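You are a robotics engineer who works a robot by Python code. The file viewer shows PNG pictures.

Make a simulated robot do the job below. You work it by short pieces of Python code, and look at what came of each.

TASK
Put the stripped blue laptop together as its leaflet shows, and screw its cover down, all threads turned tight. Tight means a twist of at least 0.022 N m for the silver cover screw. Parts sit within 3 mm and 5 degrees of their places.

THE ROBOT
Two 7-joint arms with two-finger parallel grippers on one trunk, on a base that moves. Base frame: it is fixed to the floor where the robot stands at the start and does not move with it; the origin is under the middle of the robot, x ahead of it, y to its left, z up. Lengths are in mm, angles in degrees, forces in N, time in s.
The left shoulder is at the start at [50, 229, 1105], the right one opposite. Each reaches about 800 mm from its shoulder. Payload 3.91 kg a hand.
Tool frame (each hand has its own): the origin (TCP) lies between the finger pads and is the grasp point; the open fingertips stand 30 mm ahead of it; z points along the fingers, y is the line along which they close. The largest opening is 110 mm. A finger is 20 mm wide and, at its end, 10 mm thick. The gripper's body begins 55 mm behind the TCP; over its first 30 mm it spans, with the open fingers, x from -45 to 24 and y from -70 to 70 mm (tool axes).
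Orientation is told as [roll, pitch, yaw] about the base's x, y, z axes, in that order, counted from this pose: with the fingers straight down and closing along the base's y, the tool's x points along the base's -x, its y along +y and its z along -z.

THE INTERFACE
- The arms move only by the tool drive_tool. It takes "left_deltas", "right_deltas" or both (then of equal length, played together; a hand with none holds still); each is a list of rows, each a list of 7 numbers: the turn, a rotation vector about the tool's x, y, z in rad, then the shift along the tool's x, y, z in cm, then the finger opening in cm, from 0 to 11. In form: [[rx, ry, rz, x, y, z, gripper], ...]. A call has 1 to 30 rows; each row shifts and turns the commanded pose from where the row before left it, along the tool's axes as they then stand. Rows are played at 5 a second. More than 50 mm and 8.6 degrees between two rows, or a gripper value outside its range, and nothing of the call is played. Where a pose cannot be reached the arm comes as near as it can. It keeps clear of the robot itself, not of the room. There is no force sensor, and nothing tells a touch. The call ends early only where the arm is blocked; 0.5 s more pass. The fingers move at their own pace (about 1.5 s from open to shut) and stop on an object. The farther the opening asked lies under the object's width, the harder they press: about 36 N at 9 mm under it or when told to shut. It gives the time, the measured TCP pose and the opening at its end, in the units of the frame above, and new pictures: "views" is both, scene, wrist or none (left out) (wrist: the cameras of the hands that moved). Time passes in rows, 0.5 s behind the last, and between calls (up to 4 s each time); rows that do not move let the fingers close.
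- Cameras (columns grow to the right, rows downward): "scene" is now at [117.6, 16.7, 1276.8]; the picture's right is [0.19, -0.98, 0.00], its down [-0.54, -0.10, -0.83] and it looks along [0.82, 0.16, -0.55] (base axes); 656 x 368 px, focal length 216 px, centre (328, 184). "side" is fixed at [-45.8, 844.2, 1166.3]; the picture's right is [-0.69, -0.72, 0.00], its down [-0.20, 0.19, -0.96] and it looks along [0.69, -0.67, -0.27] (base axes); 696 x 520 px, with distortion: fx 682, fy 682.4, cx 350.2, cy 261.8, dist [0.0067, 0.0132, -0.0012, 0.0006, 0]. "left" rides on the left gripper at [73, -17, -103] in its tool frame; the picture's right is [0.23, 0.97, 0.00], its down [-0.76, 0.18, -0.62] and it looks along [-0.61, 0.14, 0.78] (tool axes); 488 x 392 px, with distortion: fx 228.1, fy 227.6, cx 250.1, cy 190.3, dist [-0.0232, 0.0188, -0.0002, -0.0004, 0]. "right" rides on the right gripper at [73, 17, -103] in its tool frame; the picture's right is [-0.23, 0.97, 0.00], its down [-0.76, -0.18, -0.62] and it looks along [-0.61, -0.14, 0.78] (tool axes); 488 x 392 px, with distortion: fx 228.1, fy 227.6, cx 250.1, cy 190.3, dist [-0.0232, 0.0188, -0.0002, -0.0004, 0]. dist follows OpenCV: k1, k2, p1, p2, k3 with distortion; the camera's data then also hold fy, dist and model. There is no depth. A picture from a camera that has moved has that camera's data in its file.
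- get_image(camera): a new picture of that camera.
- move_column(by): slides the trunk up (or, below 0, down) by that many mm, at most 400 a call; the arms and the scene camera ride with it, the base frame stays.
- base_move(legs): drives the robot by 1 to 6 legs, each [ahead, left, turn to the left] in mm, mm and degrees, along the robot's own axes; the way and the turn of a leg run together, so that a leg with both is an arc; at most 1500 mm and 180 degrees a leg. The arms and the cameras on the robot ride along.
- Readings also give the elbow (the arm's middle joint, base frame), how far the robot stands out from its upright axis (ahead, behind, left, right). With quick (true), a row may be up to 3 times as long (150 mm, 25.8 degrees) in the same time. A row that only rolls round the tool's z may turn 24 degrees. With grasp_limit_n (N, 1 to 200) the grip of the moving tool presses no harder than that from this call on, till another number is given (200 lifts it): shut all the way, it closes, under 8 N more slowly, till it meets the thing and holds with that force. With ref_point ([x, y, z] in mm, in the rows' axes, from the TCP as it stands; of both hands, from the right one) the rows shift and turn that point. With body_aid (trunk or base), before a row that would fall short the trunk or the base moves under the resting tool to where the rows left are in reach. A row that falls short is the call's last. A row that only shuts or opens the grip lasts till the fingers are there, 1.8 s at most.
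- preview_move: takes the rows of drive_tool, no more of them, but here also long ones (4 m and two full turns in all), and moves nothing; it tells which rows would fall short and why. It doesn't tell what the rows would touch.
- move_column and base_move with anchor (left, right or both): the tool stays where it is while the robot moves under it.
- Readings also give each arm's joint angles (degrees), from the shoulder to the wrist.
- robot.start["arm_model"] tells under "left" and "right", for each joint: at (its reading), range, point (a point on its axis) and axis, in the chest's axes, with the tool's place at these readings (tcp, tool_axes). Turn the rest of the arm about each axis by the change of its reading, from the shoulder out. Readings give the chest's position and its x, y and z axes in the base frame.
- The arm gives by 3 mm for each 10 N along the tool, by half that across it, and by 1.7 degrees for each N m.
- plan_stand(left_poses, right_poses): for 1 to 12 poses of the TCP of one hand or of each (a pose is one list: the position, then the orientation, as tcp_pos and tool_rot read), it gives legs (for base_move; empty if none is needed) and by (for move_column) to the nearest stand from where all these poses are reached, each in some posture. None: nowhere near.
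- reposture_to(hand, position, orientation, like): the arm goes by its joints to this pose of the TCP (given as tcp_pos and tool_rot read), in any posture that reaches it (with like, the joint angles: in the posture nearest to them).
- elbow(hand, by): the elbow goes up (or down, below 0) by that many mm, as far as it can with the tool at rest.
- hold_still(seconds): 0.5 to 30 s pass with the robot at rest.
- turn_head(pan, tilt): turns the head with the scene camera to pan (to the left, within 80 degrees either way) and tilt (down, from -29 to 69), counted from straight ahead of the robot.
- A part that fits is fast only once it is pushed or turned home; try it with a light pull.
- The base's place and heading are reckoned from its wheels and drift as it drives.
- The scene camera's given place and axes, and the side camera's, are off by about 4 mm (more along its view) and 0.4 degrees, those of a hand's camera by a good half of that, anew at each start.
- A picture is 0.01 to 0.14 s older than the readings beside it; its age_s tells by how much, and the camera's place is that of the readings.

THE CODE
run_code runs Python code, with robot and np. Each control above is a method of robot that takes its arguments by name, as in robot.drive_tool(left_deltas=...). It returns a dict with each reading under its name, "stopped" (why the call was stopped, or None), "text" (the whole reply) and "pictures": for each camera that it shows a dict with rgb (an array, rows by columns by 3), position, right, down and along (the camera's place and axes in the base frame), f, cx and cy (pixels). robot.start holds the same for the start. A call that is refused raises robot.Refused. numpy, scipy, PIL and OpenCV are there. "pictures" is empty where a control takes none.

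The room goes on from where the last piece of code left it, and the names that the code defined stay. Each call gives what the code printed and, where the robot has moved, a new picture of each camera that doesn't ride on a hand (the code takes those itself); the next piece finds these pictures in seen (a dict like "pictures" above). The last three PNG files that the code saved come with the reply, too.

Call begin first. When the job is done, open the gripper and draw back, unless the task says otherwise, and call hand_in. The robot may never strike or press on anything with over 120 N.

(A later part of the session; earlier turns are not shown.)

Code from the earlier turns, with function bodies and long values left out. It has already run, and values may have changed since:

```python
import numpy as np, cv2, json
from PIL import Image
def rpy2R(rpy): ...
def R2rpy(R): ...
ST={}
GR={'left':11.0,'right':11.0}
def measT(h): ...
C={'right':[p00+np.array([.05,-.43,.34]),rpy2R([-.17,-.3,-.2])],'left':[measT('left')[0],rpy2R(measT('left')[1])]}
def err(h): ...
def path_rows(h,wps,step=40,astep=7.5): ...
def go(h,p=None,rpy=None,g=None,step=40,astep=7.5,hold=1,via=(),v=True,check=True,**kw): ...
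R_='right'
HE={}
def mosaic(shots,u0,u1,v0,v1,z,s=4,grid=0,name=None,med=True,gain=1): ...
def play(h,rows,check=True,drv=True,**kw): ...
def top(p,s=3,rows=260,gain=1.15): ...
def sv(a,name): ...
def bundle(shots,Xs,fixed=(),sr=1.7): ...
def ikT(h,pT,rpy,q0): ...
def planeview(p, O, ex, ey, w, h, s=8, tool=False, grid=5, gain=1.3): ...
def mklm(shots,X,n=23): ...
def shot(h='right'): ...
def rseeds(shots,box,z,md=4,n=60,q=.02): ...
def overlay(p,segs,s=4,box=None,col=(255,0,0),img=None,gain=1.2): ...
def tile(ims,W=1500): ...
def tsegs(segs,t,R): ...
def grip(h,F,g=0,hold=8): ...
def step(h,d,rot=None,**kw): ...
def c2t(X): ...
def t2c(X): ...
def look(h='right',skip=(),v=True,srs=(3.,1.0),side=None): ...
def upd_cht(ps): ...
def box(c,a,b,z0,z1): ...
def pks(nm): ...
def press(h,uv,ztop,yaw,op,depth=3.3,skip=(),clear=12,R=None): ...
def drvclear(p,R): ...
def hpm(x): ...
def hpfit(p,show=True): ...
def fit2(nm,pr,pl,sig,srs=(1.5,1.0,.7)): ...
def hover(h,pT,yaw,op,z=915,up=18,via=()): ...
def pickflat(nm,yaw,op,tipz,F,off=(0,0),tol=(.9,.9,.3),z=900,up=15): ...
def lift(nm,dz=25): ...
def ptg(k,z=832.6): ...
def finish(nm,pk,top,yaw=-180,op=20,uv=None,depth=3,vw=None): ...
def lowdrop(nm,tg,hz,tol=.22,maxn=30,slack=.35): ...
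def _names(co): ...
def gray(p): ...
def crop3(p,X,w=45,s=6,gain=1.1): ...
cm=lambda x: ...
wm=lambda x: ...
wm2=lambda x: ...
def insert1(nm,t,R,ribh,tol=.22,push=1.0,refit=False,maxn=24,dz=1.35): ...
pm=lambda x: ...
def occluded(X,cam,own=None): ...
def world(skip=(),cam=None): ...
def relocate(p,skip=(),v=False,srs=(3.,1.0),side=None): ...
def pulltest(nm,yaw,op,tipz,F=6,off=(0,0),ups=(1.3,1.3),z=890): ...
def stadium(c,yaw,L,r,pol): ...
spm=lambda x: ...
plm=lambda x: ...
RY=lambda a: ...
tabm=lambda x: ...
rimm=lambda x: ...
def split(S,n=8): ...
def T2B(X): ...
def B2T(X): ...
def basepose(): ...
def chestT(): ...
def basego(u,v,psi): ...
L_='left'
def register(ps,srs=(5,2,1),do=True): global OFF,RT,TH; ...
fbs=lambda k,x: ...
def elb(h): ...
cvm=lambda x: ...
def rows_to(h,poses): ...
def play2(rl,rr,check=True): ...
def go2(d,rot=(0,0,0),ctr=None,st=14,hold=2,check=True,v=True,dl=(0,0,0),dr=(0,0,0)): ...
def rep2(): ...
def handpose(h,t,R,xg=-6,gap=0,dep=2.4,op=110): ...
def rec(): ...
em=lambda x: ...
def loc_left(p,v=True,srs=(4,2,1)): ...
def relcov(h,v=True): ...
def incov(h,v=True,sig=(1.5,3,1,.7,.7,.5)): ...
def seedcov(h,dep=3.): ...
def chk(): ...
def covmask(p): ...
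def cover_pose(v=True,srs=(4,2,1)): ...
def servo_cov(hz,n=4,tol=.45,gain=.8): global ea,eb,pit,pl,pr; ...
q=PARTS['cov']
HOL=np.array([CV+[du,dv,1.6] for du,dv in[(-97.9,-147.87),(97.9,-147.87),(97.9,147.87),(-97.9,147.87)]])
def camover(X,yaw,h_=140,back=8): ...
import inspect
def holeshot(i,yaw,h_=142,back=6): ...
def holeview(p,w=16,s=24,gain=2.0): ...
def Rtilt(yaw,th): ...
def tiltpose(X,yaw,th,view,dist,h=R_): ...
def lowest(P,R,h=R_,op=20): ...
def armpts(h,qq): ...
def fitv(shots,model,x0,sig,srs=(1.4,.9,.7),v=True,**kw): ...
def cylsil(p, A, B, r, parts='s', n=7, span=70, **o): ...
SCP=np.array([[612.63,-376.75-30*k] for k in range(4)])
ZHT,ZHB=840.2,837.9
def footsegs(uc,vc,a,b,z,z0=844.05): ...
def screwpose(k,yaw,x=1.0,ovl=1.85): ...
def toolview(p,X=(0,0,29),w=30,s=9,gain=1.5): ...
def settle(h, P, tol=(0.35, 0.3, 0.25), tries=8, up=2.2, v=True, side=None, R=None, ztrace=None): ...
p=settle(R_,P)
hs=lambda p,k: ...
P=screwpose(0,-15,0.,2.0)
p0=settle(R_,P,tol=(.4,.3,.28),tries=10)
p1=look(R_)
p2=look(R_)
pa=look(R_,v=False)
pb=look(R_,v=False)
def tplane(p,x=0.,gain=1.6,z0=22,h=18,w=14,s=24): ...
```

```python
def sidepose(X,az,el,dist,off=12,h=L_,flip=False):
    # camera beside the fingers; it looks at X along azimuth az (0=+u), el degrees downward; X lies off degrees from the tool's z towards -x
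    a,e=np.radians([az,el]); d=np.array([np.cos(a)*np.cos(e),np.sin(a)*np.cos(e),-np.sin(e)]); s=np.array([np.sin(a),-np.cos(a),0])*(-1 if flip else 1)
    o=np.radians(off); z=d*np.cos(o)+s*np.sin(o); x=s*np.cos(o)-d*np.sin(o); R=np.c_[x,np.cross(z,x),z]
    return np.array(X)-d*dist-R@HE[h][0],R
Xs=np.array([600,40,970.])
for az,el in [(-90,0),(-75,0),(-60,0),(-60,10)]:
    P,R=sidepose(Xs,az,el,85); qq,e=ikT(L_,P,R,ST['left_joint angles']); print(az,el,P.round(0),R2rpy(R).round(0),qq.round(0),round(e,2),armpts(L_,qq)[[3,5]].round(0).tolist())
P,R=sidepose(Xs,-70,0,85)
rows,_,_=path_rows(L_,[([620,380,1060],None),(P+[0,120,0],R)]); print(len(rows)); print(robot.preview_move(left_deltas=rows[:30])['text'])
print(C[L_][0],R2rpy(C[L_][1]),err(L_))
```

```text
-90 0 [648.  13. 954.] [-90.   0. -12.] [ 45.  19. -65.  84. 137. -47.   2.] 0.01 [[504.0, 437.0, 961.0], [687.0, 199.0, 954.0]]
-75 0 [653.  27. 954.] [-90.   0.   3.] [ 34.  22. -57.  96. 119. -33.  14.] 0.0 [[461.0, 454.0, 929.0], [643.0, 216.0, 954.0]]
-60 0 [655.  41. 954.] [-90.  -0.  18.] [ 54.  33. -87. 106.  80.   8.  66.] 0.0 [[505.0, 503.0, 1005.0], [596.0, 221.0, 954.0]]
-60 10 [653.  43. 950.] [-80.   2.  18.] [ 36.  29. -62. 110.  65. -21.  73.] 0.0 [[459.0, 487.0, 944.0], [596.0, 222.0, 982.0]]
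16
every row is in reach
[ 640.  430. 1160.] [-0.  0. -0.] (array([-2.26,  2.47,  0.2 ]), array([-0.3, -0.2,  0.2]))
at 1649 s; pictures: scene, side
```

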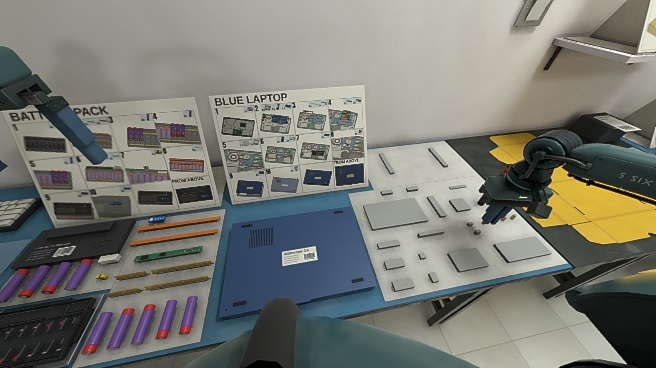

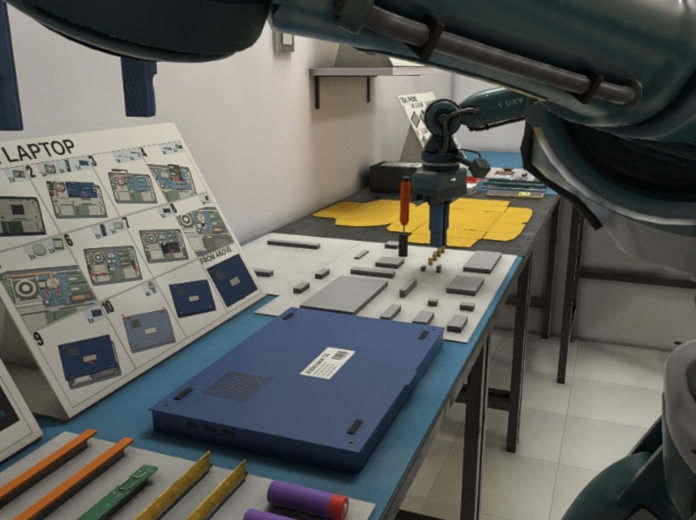

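```python
Xs=np.array([600,30,1010.])
go(R_,[590,-250,930],[0,0,-15],step=30,v=False); go(R_,Xs+[0,0,33],[0,0,10],step=30,hold=1)
PL,RL=sidepose(Xs,-80,0,85)
go(L_,[630,380,1090],g=20,v=False); print(elb(L_))
go(L_,PL+[-10,110,20],RL,step=25); print(elb(L_))
go(L_,PL,RL,step=20,hold=3); print(elb(L_))
pl=shot(L_); pr=shot(R_)
sv(np.array(Image.fromarray(np.ascontiguousarray(np.rot90(pl['rgb'],-1))).resize((784,976),Image.LANCZOS)),'a.png')
sv(np.ascontiguousarray(np.rot90(crop3(pl,Xs,w=40,s=10,gain=1.3),1)),'b.png')
```

```text
r cmd [ 600.   30. 1043.] [ 0.  0. 10.] err [ 0.4  1.2 -1.3] [ 0.03 -0.2  -0.1 ] open 5.6 J [  90   33  -78  117  -84  101 -105] t 1653.4
[ 450.  611. 1209.]
l cmd [ 641.5  122.  1014. ] [-90.   0.  -2.] err [-1.5  2.6  4. ] [-0.01 -0.2  -0.  ] open 20.1 J [ 46  44 -62 108 144 -37   6] t 1658.2
[ 463.  552. 1007.]
l cmd [651.5  12.  994. ] [-90.  -0.  -2.] err [-1.3  3.4  2.5] [-0.01 -0.2  -0.  ] open 20.1 J [ 48  25 -68  97 133 -30  12] t 1660.1
[507. 464. 979.]
at 1660 s; pictures: scene, side, a.png, b.png
```

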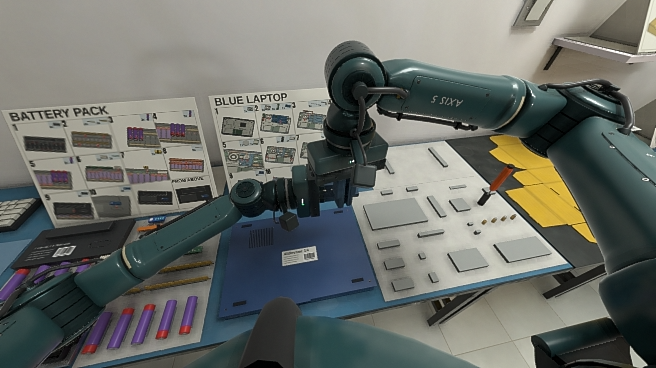

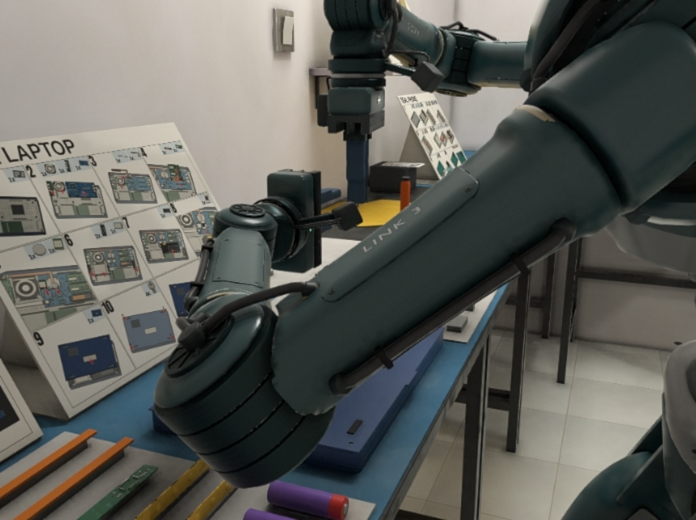

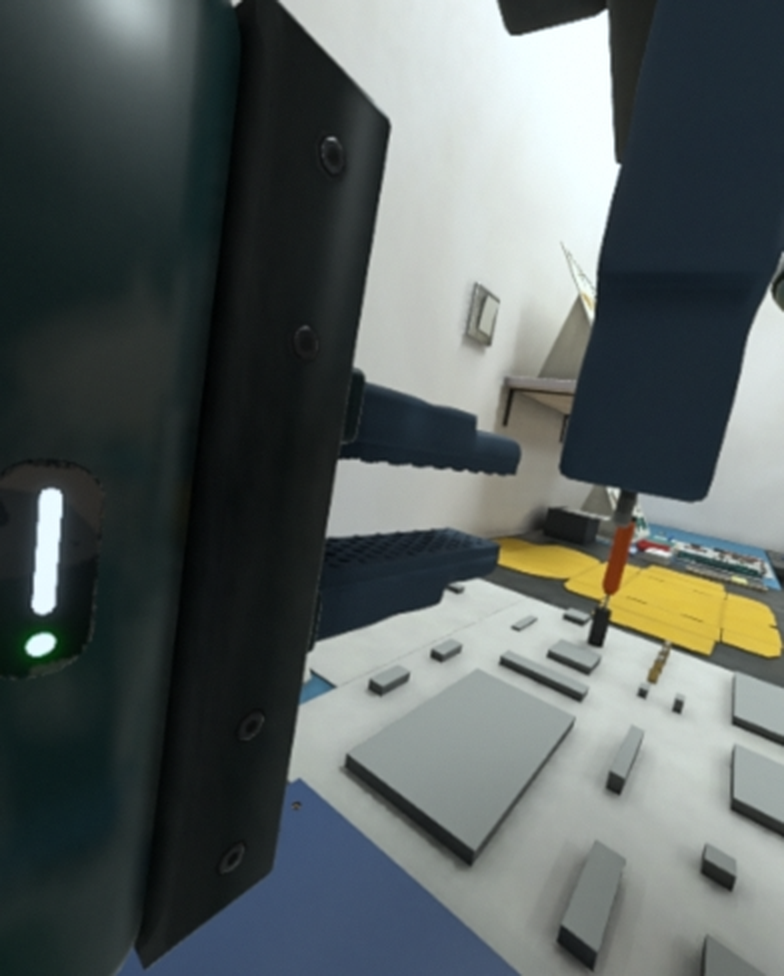

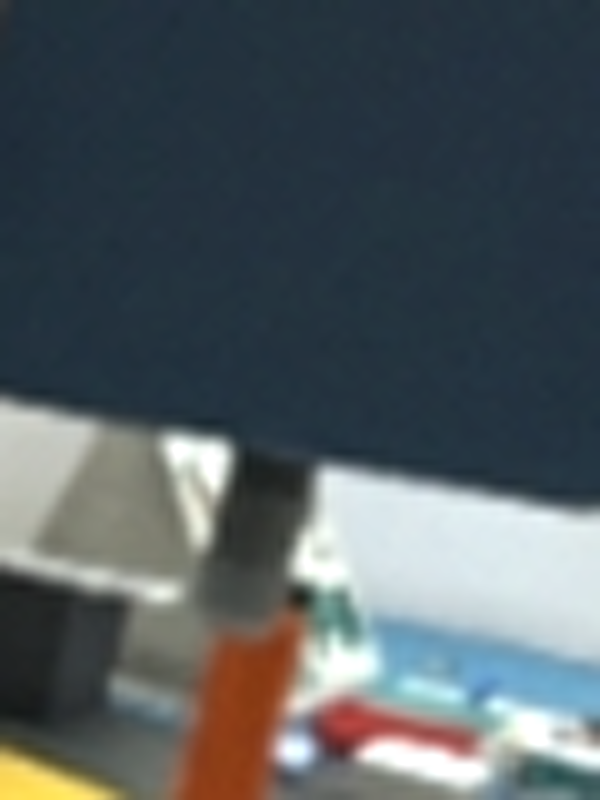

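```python
def rview(pl,w=30,h=22,s=24,z0=20,gain=1.3,x0=0.,y0=0.):
    # picture of the right tool's axis plane as the left camera sees it (right hand by its readings)
    P_,R_m=measT(R_)[0],rpy2R(measT(R_)[1]); O=P_+R_m@[x0,y0,0]; z=R_m[:,2]; d=O-pl['pos']; d-=z*(d@z); d/=np.linalg.norm(d); ex=np.cross(z,d)
    im=planeview(pl,O+z*z0-ex*w/2,ex,z,w,h,s=s,grid=0,gain=gain)
    for a in np.arange(0,w,2):
        for b in np.arange(0,h,2): cv2.drawMarker(im,(int(a*s),int(b*s)),(255,0,255),cv2.MARKER_CROSS,4,1)
    return im
step(R_,[0,0,22],hold=3); pl1=shot(L_); a1=rview(pl1)
go(R_,None,[0,0,-80],hold=3); pl2_=shot(L_); a2=rview(pl2_,gain=1.8)
sv(tile([a1,a2]),'b.png')
```

```text
r cmd [ 600.   30. 1065.] [  0.   0. -80.] err [ 0.8  0.4 -1.7] [-0.13  0.18  0.1 ] open 5.6 J [101  34 -85 116 -77  96 -17] t 1664.1
at 1664 s; pictures: scene, side, b.png
```

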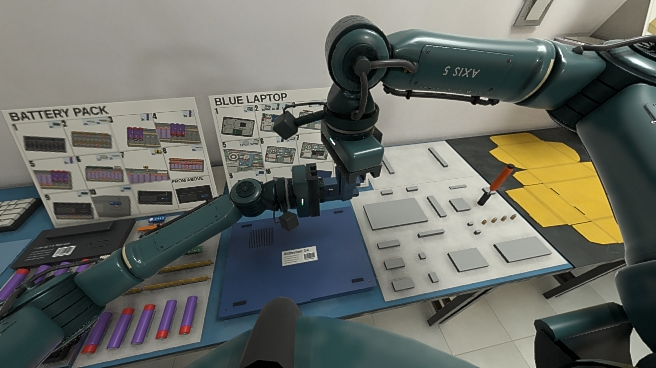

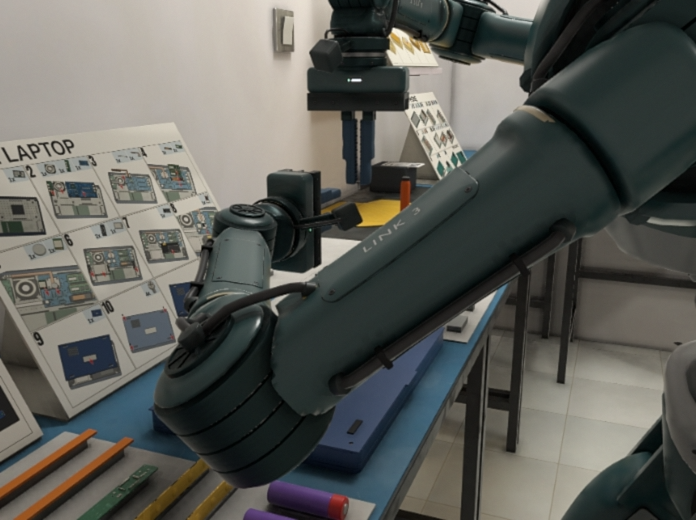

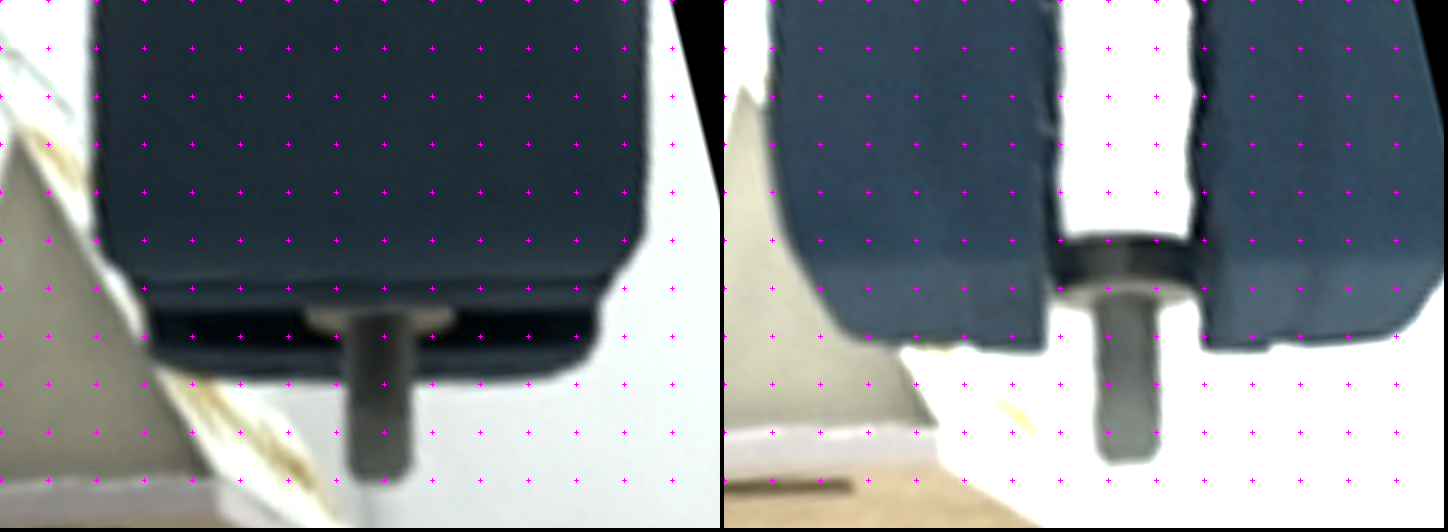

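```python
def hboxes(h,op):
    s=1 if h==R_ else -1
    return [((-10.5,-op/2-11,-58),(10.5,op/2+11,30.3)),((-10.5,-op/2-16,-58),(10.5,op/2+16,3)),((-32,-58,-112),(26,58,-50)),((-47,-17,-102),(-30,17,-54)),((-45,-45,-245),(45,45,-100)),((30,min(-8*s,42*s),-150),(105,max(-8*s,42*s),-90))]
def hpts(h,op,P,R):
    A=[]
    for lo,hi in hboxes(h,op):
        g=np.stack(np.meshgrid(*[np.linspace(a,b,max(2,int((b-a)/14)+2)) for a,b in zip(lo,hi)]),-1).reshape(-1,3); A.append(g[((g==lo)|(g==hi)).any(1)])
    return np.vstack(A)@R.T+P
def boxdist(h,op,P,R,X):
    x_=(X-P)@R; return min(np.linalg.norm(np.maximum(0,np.maximum(np.array(lo)-x_,x_-np.array(hi))),axis=1).min() for lo,hi in hboxes(h,op))
def obsclear(X,PL,RL,zt,yaws=range(0,360,15),opr=14,opl=4):
    A=hpts(L_,opl,PL,RL); d=min(boxdist(R_,opr,np.array([X[0],X[1],zt]),rpy2R([0,0,y_]),A) for y_ in yaws)
    ax=np.hypot(A[:,0]-X[0],A[:,1]-X[1]).min(); leaf=(797+(A[:,2]-823)*.3-A[:,0]).min()
    return round(d),round(ax),round(A[:,2].min()-845),round(leaf)
X1=c2t([*HOL[1][:2],846])
for az in (-60,-45):
  for el,dist,off in [(20,150,10),(25,130,10),(25,150,10),(30,130,10),(25,170,12)]:
    for flip in (False,True):
        P,R=sidepose(X1,az,el,dist,off,flip=flip); qq,e=ikT(L_,P,R,ST['left_joint angles']); print(az,el,dist,flip,'hand,axis,cover,leaflet',obsclear(X1,P,R,875),qq.round(0),round(e,1),armpts(L_,qq)[3].round(0))
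```

```text
-60 20 150 False hand,axis,cover,leaflet (17, 38, -40, 47) [ 54.  25. -86.  83. 117. -10.  32.] 0.0 [520. 461. 995.]
-60 20 150 True hand,axis,cover,leaflet (5, 36, -10, 133) [ 42.  17. -84. 104. -12. -41. -32.] 0.0 [490. 420. 943.]
-60 25 130 False hand,axis,cover,leaflet (6, 36, -39, 37) [ 53.  20. -82.  79.  94. -17.  54.] 0.0 [525. 440. 990.]
-60 25 130 True hand,axis,cover,leaflet (0, 37, -10, 121) [ 51.  13. -91. 100.  -5. -44. -29.] 0.0 [523. 398. 972.]
-60 25 150 False hand,axis,cover,leaflet (10, 38, -31, 49) [ 54.  24. -83.  84.  91. -16.  59.] 0.0 [521. 460. 995.]
-60 25 150 True hand,axis,cover,leaflet (0, 36, -2, 133) [ 50.  16. -90. 105.  -5. -46. -30.] 0.0 [520. 415. 972.]
-60 30 130 False hand,axis,cover,leaflet (0, 36, -31, 38) [ 52.  20. -78.  80.  81. -25.  66.] 0.0 [524. 436. 986.]
-60 30 130 True hand,axis,cover,leaflet (0, 37, -3, 121) [ 59.  11. -96. 100.   3. -48. -27.] 0.0 [ 547.  389. 1003.]
-60 25 170 False hand,axis,cover,leaflet (22, 43, -24, 60) [ 55.  28. -84.  88.  96. -17.  55.] 0.0 [ 518.  476. 1003.]
-60 25 170 True hand,axis,cover,leaflet (0, 35, 5, 139) [ 51.  18. -91. 109.  -6. -50. -28.] 0.0 [519. 427. 976.]
-45 20 150 False hand,axis,cover,leaflet (17, 38, -40, 60) [  61.   26. -102.   94.  152.   20.   10.] 0.0 [ 536.  466. 1023.]
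-45 20 150 True hand,axis,cover,leaflet (5, 36, -10, 129) [  58.    6. -104.  101.  -17.  -66.   -3.] 0.0 [546. 364. 997.]
-45 25 130 False hand,axis,cover,leaflet (6, 36, -39, 46) [  69.   21. -110.   91.  161.   20.   11.] 0.0 [ 561.  441. 1054.]
-45 25 130 True hand,axis,cover,leaflet (0, 37, -10, 113) [  59.    3. -101.   96.   -9.  -63.   -8.] 0.0 [ 548.  348. 1000.]
-45 25 150 False hand,axis,cover,leaflet (10, 38, -31, 61) [ 29.  19. -56.  96.  36. -31.  93.] 0.0 [438. 434. 908.]
-45 25 150 True hand,axis,cover,leaflet (0, 36, -2, 128) [  59.    6. -102.  101.   -9.  -66.   -8.] 0.0 [ 549.  360. 1002.]
-45 30 130 False hand,axis,cover,leaflet (0, 36, -31, 46) [ 39.  19. -66.  91.  35. -32. 104.] 0.0 [480. 434. 938.]
-45 30 130 True hand,axis,cover,leaflet (0, 37, -3, 111) [  61.    2. -100.   96.   -1.  -65.  -12.] 0.0 [ 555.  342. 1011.]
-45 25 170 False hand,axis,cover,leaflet (22, 43, -24, 78) [ 31.  23. -59. 100.  37. -30.  96.] 0.0 [443. 457. 920.]
-45 25 170 True hand,axis,cover,leaflet (0, 35, 5, 139) [  57.    7. -100.  105.  -11.  -71.  -11.] 0.0 [543. 371. 993.]
at 1664 s; pictures: none, as the robot has not moved
```

```python
go(L_,PL+[-10,130,30],RL,step=30,v=False)
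go(L_,[630,400,1090],[0,0,0],step=30,v=False); go(L_,[640,450,1140],[0,0,0]); print(elb(L_))
GS=dict(tip=np.array([.3,-.3,36.2]))
def holepose(i,yaw,ztip,tip=None):
    tip=GS['tip'] if tip is None else tip; R=rpy2R([0,0,yaw]); return np.array([HOL[i][0],HOL[i][1],ztip])-R@tip
P=holepose(1,-90,844.05+8)
go(R_,c2t(P)+[-20,0,25],[0,0,-90],step=30,v=False); go(R_,c2t(P)+[0,0,3],hold=3); p=look(R_,side='ch'); print(P-p['tp'])
csegs=lambda: tsegs(q['segs'],q['t'],q['R'])
near=lambda S,X,d:[s for s in S if np.linalg.norm(((s[0]+s[1])/2-X)[:2])<d]
sv(overlay(p,near(csegs(),HOL[1],75),s=5,gain=1.8),'a.png'); sv(top(p),'b.png')
```

```text
l cmd [ 640.  450. 1140.] [0. 0. 0.] err [-4.2  2.8  2.2] [ 0.  -0.1  0.3] open 20.1 J [ 107   66  -79  105  104 -113   44] t 1669.7
[ 425.  626. 1207.]
r cmd [709.8 -15.4 891.3] [  0.   0. -90.] err [-1.8 -0.4 -1. ] [-0.2 -0.3  0.1] open 5.6 J [ 84  34 -97  95 -96  80 -29] t 1672.7
  loc ch [708.7  -14.63 889.99] -prior [-0.59  0.23 -0.69] [-0.03 -0.04  0.05] sd [0.12 0.28 0.37] n (1, 64) med 0.49
[ 1.68 -0.02 -1.74]
at 1673 s; pictures: scene, side, a.png, b.png
```

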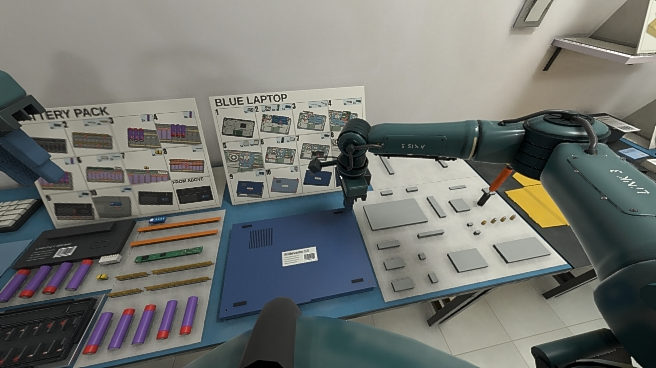

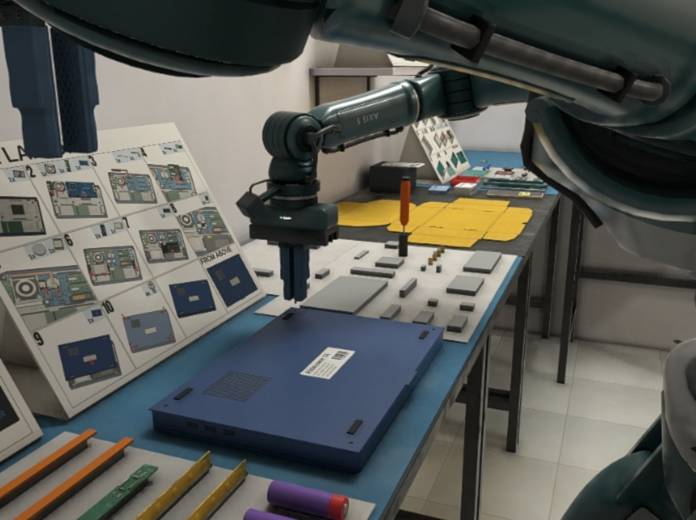

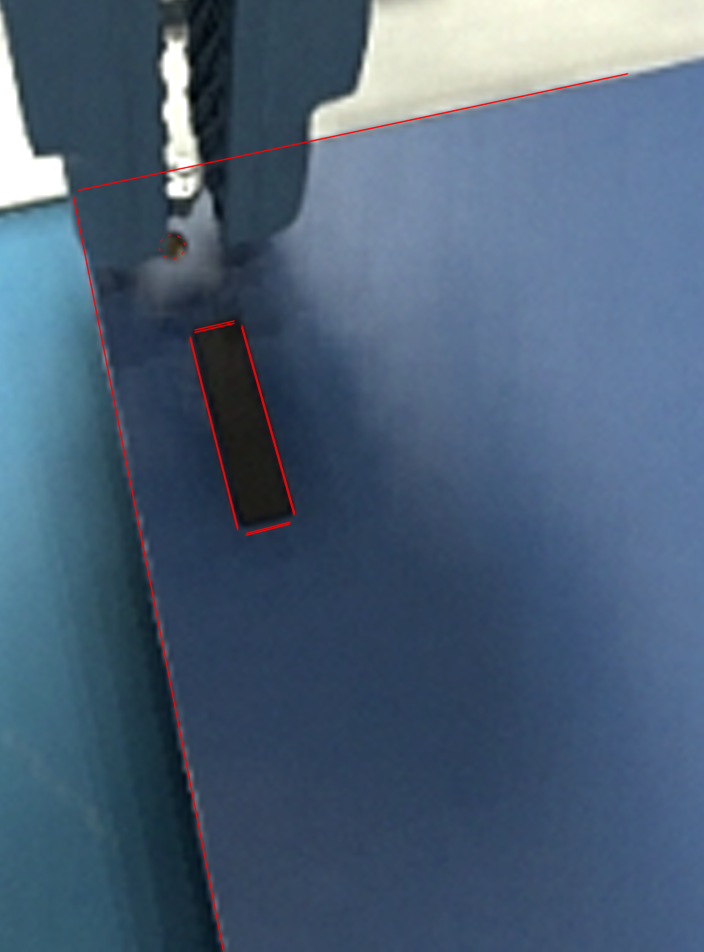

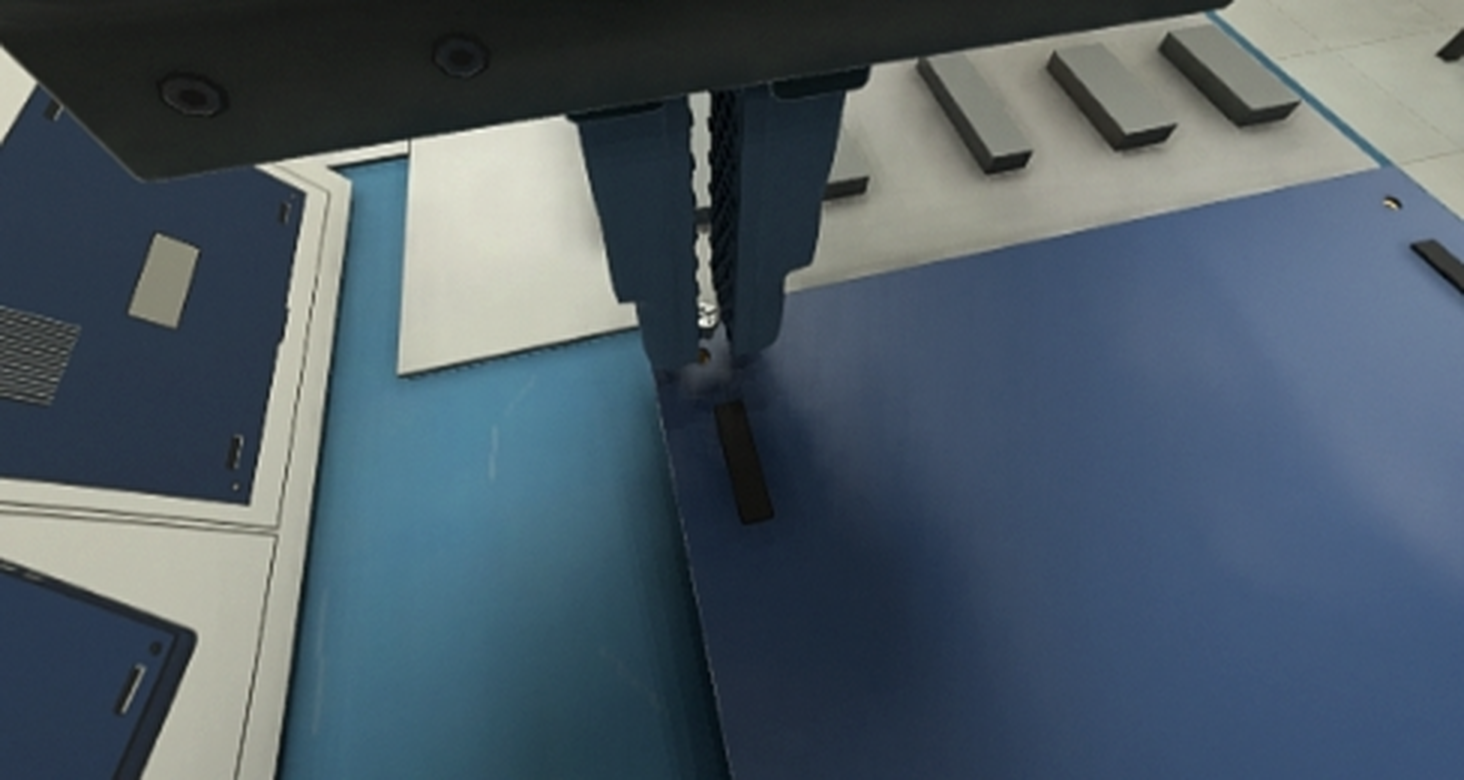

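```python
RV=[p]
def roll(h,deg,st=20,hold=1,dz=0.,**kw):
    # turn about the tool's z; deg>0 is clockwise seen from above
    n=max(1,int(np.ceil(abs(deg)/st))); rows=[[0,0,np.radians(deg)/n,0,0,dz/10/n,GR[h]]]*n+[[0,0,0,0,0,0,GR[h]]]*hold
    return play(h,rows,**kw)
for d_ in (-45,-45,-30,165,45,45,45):
    roll(R_,d_,hold=2); p=look(R_,side='ch',v=False); RV.append(p); print(round(R2rpy(p['tR'])[2]),p['tp'].round(2),t2c(p['tcp']).round(1),p['sd'].round(2),p['n'],'%.2f'%p['med'],np.round(ST['right_joint angles'],1))
sv(tile([planeview(p,[HOL[1][0]+16,HOL[1][1]+46,844.05],[0,-1,0],[-1,0,0],62,32,s=8,grid=0,gain=1.8) for p in RV]),'a.png')
sv(tile([top(p,1.5) for p in RV[1:]]),'b.png')
```

```text
-45 [710.19 -13.11 889.91] [711.4 -13.2 890.1] [0.31 0.47 0.87] (0, 44) 0.22 [ 84.3  33.6 -97.9  94.1 -95.8  79.5 -73.7]
0 [709.07 -13.76 890.22] [710.5 -14.2 889.9] [0.46 0.21 0.74] (0, 21) 0.13 [  84.6   33.7  -98.6   94.4  -95.8   78.8 -118.3]
30 [709.64 -14.01 890.21] [711.1 -15.1 889.5] [0.56 0.56 1.13] (0, 10) 0.29 [  86.4   33.4 -100.7   94.3  -94.4   77.7 -148.7]
-135 [710.65 -14.58 888.61] [710.3 -15.2 888. ] [0.21 0.19 0.36] (12, 30) 0.34 [ 83.1  33.9 -96.4  94.2 -96.7  80.4  16.1]
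180 [710.88 -15.56 889.3 ] [710.5 -16.4 887.9] [0.31 0.39 0.5 ] (2, 6) 0.34 [ 81.4  34.1 -94.   94.1 -97.8  81.9  60.6]
135 [709.82 -14.59 890.08] [709.4 -14.5 889.3] [1.5 1.5 1.5] (0, 0) 9.00 [ 79.8  34.  -92.3  94.4 -99.5  82.8 105.8]
90 [709.3  -14.75 890.03] [709.5 -14.8 889.4] [0.41 1.5  1.47] (0, 1) 0.08 [ 79.3  34.  -91.   94.3 -99.6  84.  150.8]
at 1681 s; pictures: scene, side, a.png, b.png
```

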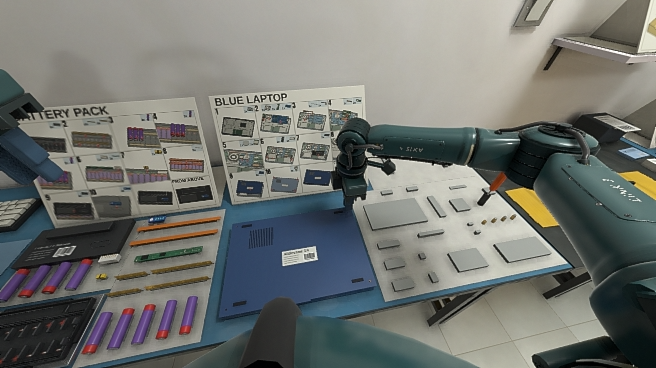

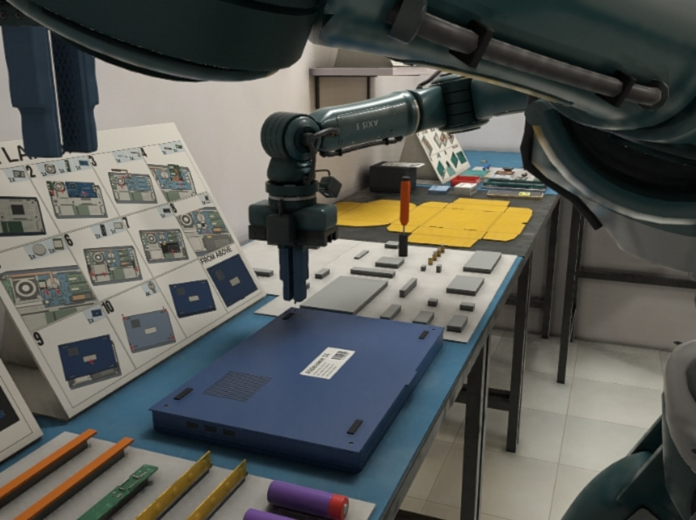

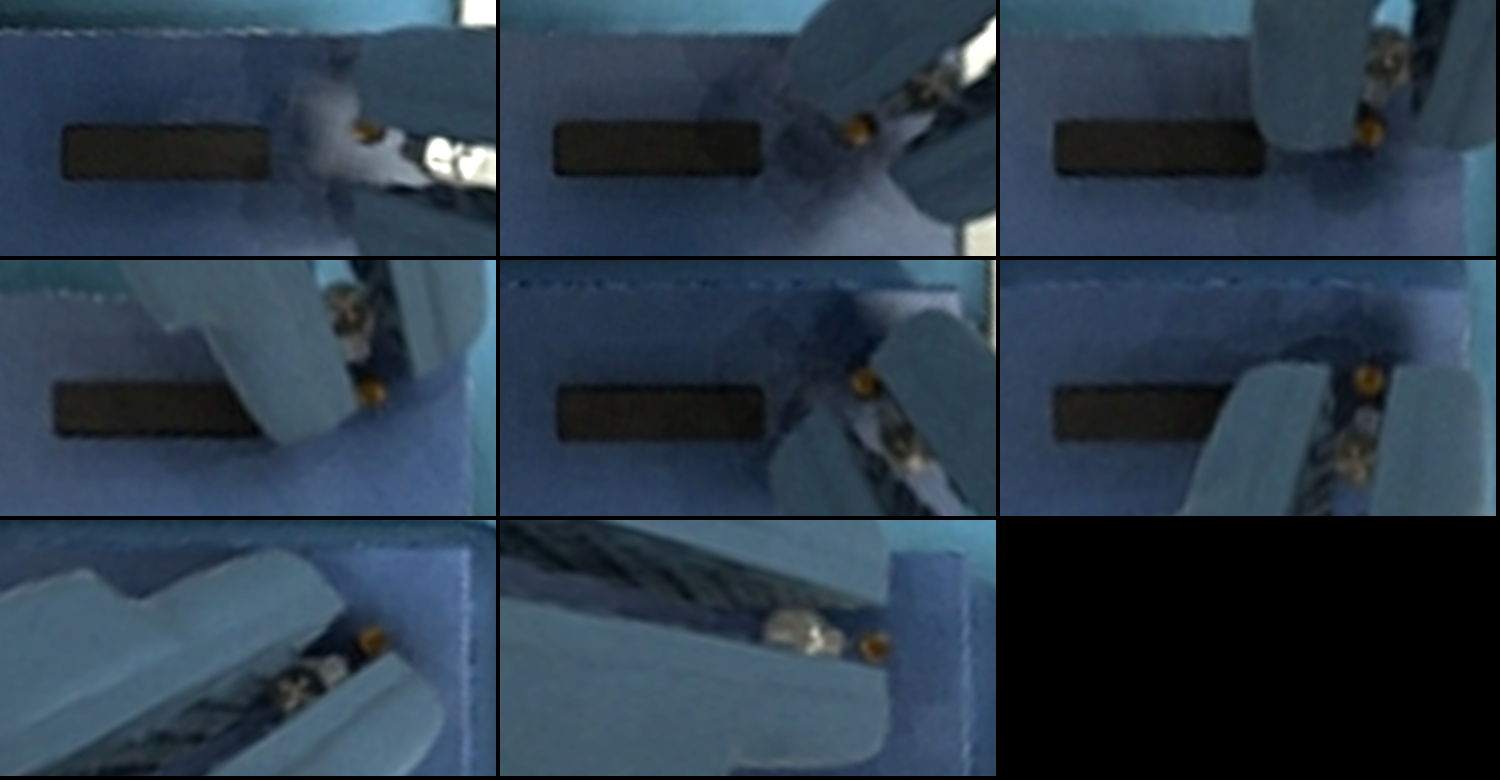

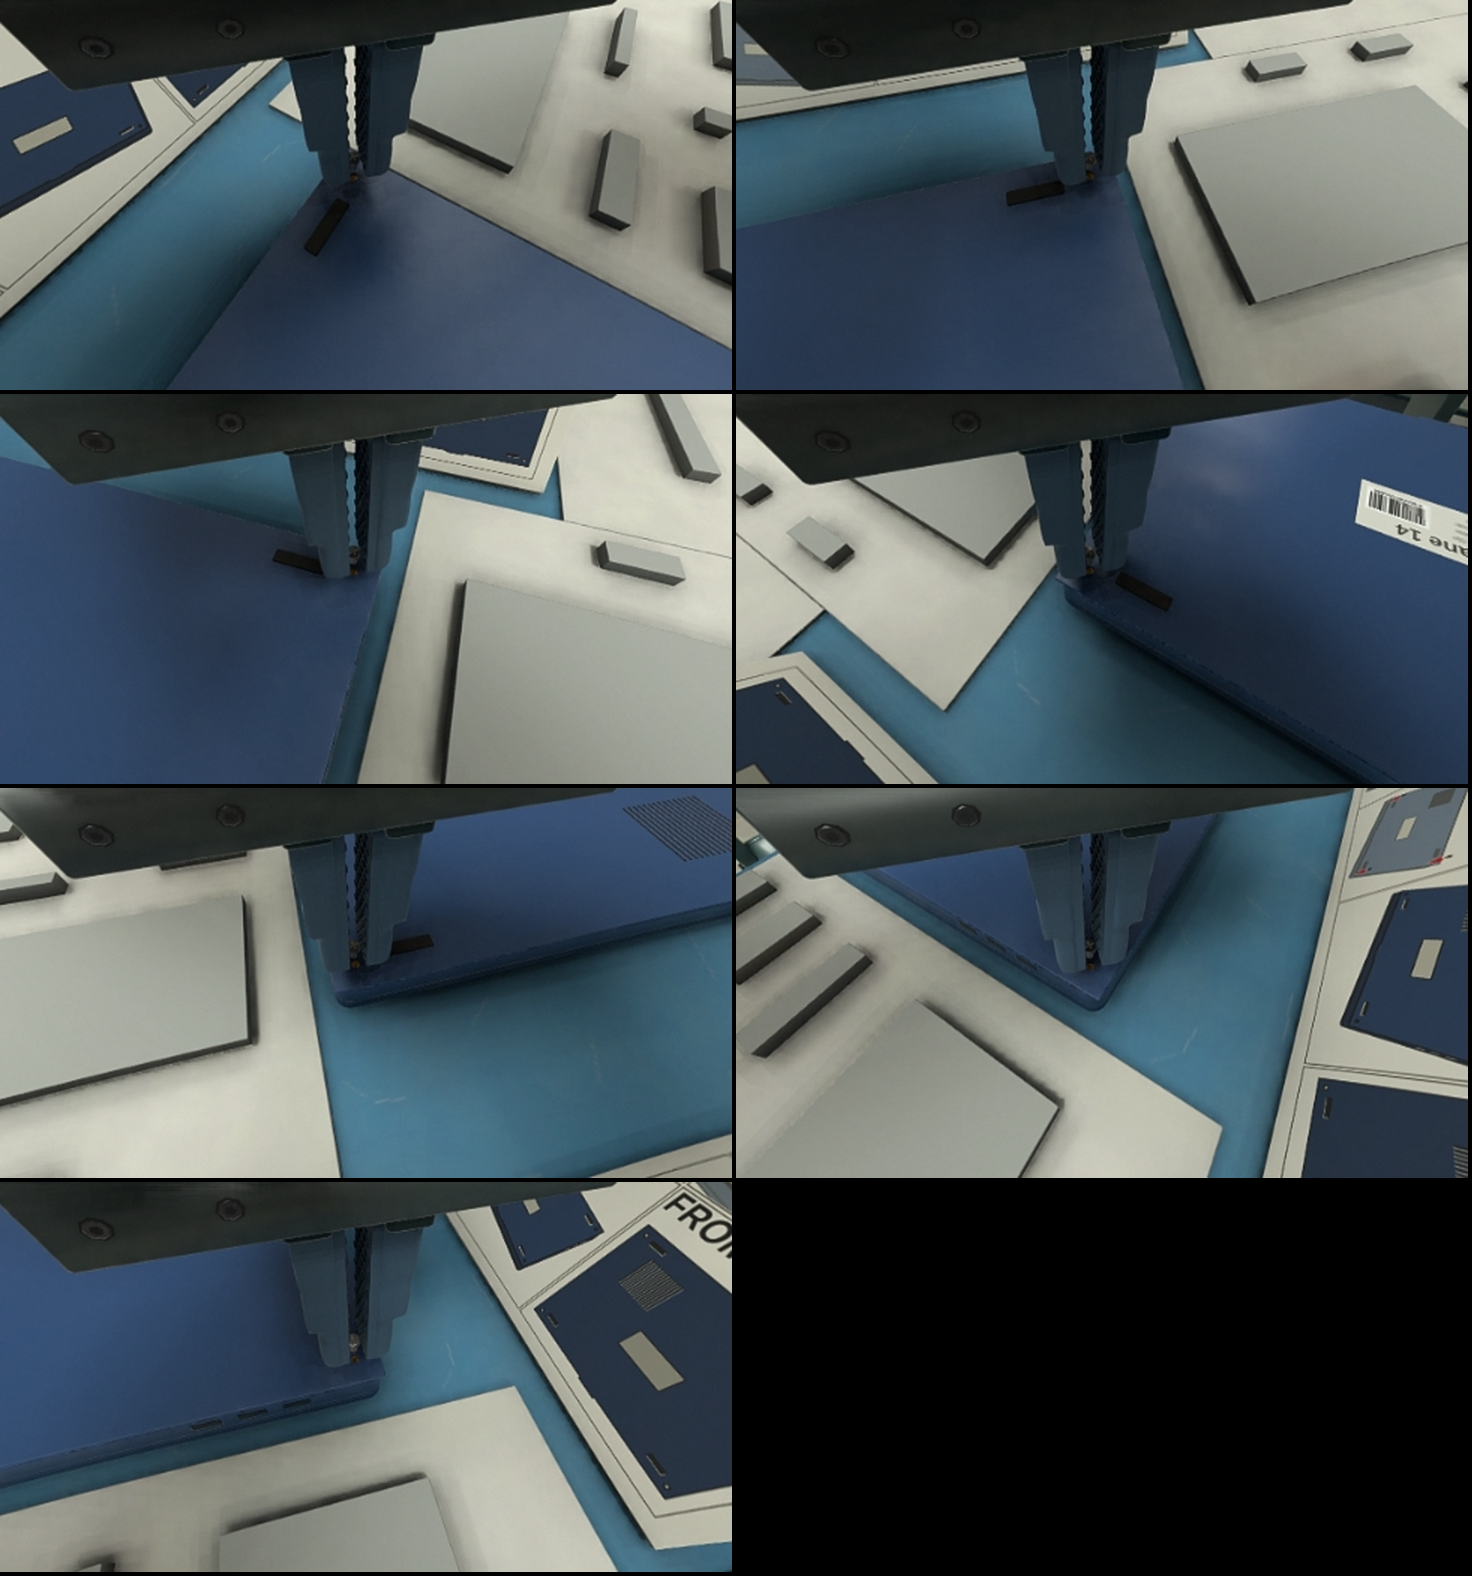

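```python
for p in RV:
    relocate(p,side='mat',v=False); print(round(R2rpy(p['tR'])[2]),p['tp'].round(2),(p['tp']-p['tcp']).round(1),p['sd'].round(2),p['n'],'%.2f'%p['med'])
H1=c2t(HOL[1]); print(H1)
sv(tile([planeview(p,[H1[0]+6,H1[1]+6,844.05],[0,-1,0],[-1,0,0],12,12,s=25,grid=2,gain=2.2) for p in RV],1300),'a.png')
mosaic(RV,640,830,-90,60,823,s=6,grid=10,name='b.png'); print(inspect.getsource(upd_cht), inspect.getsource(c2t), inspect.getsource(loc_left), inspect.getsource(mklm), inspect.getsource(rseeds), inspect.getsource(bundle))
```

```text
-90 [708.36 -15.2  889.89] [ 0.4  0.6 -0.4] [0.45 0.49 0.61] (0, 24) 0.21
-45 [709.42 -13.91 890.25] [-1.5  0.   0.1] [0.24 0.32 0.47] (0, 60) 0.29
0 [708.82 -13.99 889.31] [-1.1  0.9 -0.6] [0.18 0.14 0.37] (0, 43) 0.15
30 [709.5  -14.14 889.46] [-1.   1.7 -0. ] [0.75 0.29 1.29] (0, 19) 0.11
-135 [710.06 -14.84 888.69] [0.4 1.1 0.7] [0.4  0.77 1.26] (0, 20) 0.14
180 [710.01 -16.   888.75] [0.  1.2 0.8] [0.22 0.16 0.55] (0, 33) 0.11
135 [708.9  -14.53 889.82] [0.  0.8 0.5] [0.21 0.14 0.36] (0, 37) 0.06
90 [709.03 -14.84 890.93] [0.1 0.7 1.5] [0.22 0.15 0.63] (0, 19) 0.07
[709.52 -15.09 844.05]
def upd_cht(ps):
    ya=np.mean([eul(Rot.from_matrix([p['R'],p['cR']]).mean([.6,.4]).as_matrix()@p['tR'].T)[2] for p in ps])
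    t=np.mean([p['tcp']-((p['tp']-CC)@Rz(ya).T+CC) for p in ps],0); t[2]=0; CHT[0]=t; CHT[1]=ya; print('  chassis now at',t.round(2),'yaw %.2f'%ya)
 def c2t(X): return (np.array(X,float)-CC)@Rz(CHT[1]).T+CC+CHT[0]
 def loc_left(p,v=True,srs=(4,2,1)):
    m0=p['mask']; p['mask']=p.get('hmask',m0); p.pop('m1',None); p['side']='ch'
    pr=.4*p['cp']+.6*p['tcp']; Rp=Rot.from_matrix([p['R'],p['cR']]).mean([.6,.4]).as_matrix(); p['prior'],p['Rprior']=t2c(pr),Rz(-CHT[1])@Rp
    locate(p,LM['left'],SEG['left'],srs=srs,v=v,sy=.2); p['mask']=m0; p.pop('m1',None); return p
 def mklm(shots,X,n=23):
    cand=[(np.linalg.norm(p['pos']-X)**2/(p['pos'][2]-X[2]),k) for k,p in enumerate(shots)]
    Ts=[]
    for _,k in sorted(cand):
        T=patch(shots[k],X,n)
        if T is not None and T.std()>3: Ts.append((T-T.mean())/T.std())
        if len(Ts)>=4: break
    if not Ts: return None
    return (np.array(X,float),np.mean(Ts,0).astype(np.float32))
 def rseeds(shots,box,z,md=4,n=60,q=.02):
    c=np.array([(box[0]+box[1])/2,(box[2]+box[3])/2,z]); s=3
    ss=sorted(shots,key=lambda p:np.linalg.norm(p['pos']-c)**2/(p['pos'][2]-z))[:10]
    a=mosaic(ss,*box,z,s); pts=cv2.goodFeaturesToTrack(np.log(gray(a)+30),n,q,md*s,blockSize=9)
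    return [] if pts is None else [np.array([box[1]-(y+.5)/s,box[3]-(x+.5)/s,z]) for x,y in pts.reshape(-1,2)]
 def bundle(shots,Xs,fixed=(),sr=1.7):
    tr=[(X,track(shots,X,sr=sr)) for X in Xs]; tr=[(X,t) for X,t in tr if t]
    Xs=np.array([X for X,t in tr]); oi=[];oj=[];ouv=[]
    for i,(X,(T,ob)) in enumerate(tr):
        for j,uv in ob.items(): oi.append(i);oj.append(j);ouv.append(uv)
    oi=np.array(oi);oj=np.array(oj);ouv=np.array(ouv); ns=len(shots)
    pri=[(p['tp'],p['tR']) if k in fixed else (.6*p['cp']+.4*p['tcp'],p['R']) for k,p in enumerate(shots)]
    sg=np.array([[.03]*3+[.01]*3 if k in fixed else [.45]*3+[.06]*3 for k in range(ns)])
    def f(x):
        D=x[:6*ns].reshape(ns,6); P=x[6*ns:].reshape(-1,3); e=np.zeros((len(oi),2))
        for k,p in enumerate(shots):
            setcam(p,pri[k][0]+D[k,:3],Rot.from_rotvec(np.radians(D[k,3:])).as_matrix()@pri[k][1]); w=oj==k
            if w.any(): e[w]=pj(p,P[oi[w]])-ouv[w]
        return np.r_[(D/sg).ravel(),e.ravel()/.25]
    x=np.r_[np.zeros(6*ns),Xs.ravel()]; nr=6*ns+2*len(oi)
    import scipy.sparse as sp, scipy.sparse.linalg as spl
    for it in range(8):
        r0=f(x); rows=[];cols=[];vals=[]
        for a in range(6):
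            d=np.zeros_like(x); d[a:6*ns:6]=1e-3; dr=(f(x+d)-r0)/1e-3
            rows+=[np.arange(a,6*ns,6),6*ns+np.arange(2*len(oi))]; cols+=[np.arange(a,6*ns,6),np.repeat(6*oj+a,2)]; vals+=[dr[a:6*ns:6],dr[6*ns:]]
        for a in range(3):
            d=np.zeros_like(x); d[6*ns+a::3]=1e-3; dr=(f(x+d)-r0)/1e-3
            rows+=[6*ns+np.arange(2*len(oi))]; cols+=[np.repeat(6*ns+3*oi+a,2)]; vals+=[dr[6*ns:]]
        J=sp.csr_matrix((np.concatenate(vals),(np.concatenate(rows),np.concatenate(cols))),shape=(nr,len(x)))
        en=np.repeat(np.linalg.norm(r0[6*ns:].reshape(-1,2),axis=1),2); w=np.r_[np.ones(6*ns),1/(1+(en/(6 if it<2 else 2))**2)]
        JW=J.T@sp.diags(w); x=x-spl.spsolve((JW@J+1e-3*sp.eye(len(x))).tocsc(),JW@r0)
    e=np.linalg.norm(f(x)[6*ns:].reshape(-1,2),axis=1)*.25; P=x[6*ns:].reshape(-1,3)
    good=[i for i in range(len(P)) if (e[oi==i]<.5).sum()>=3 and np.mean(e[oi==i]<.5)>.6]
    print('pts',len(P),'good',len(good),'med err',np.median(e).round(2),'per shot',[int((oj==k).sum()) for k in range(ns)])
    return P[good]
at 1681 s; pictures: a.png, b.png
```

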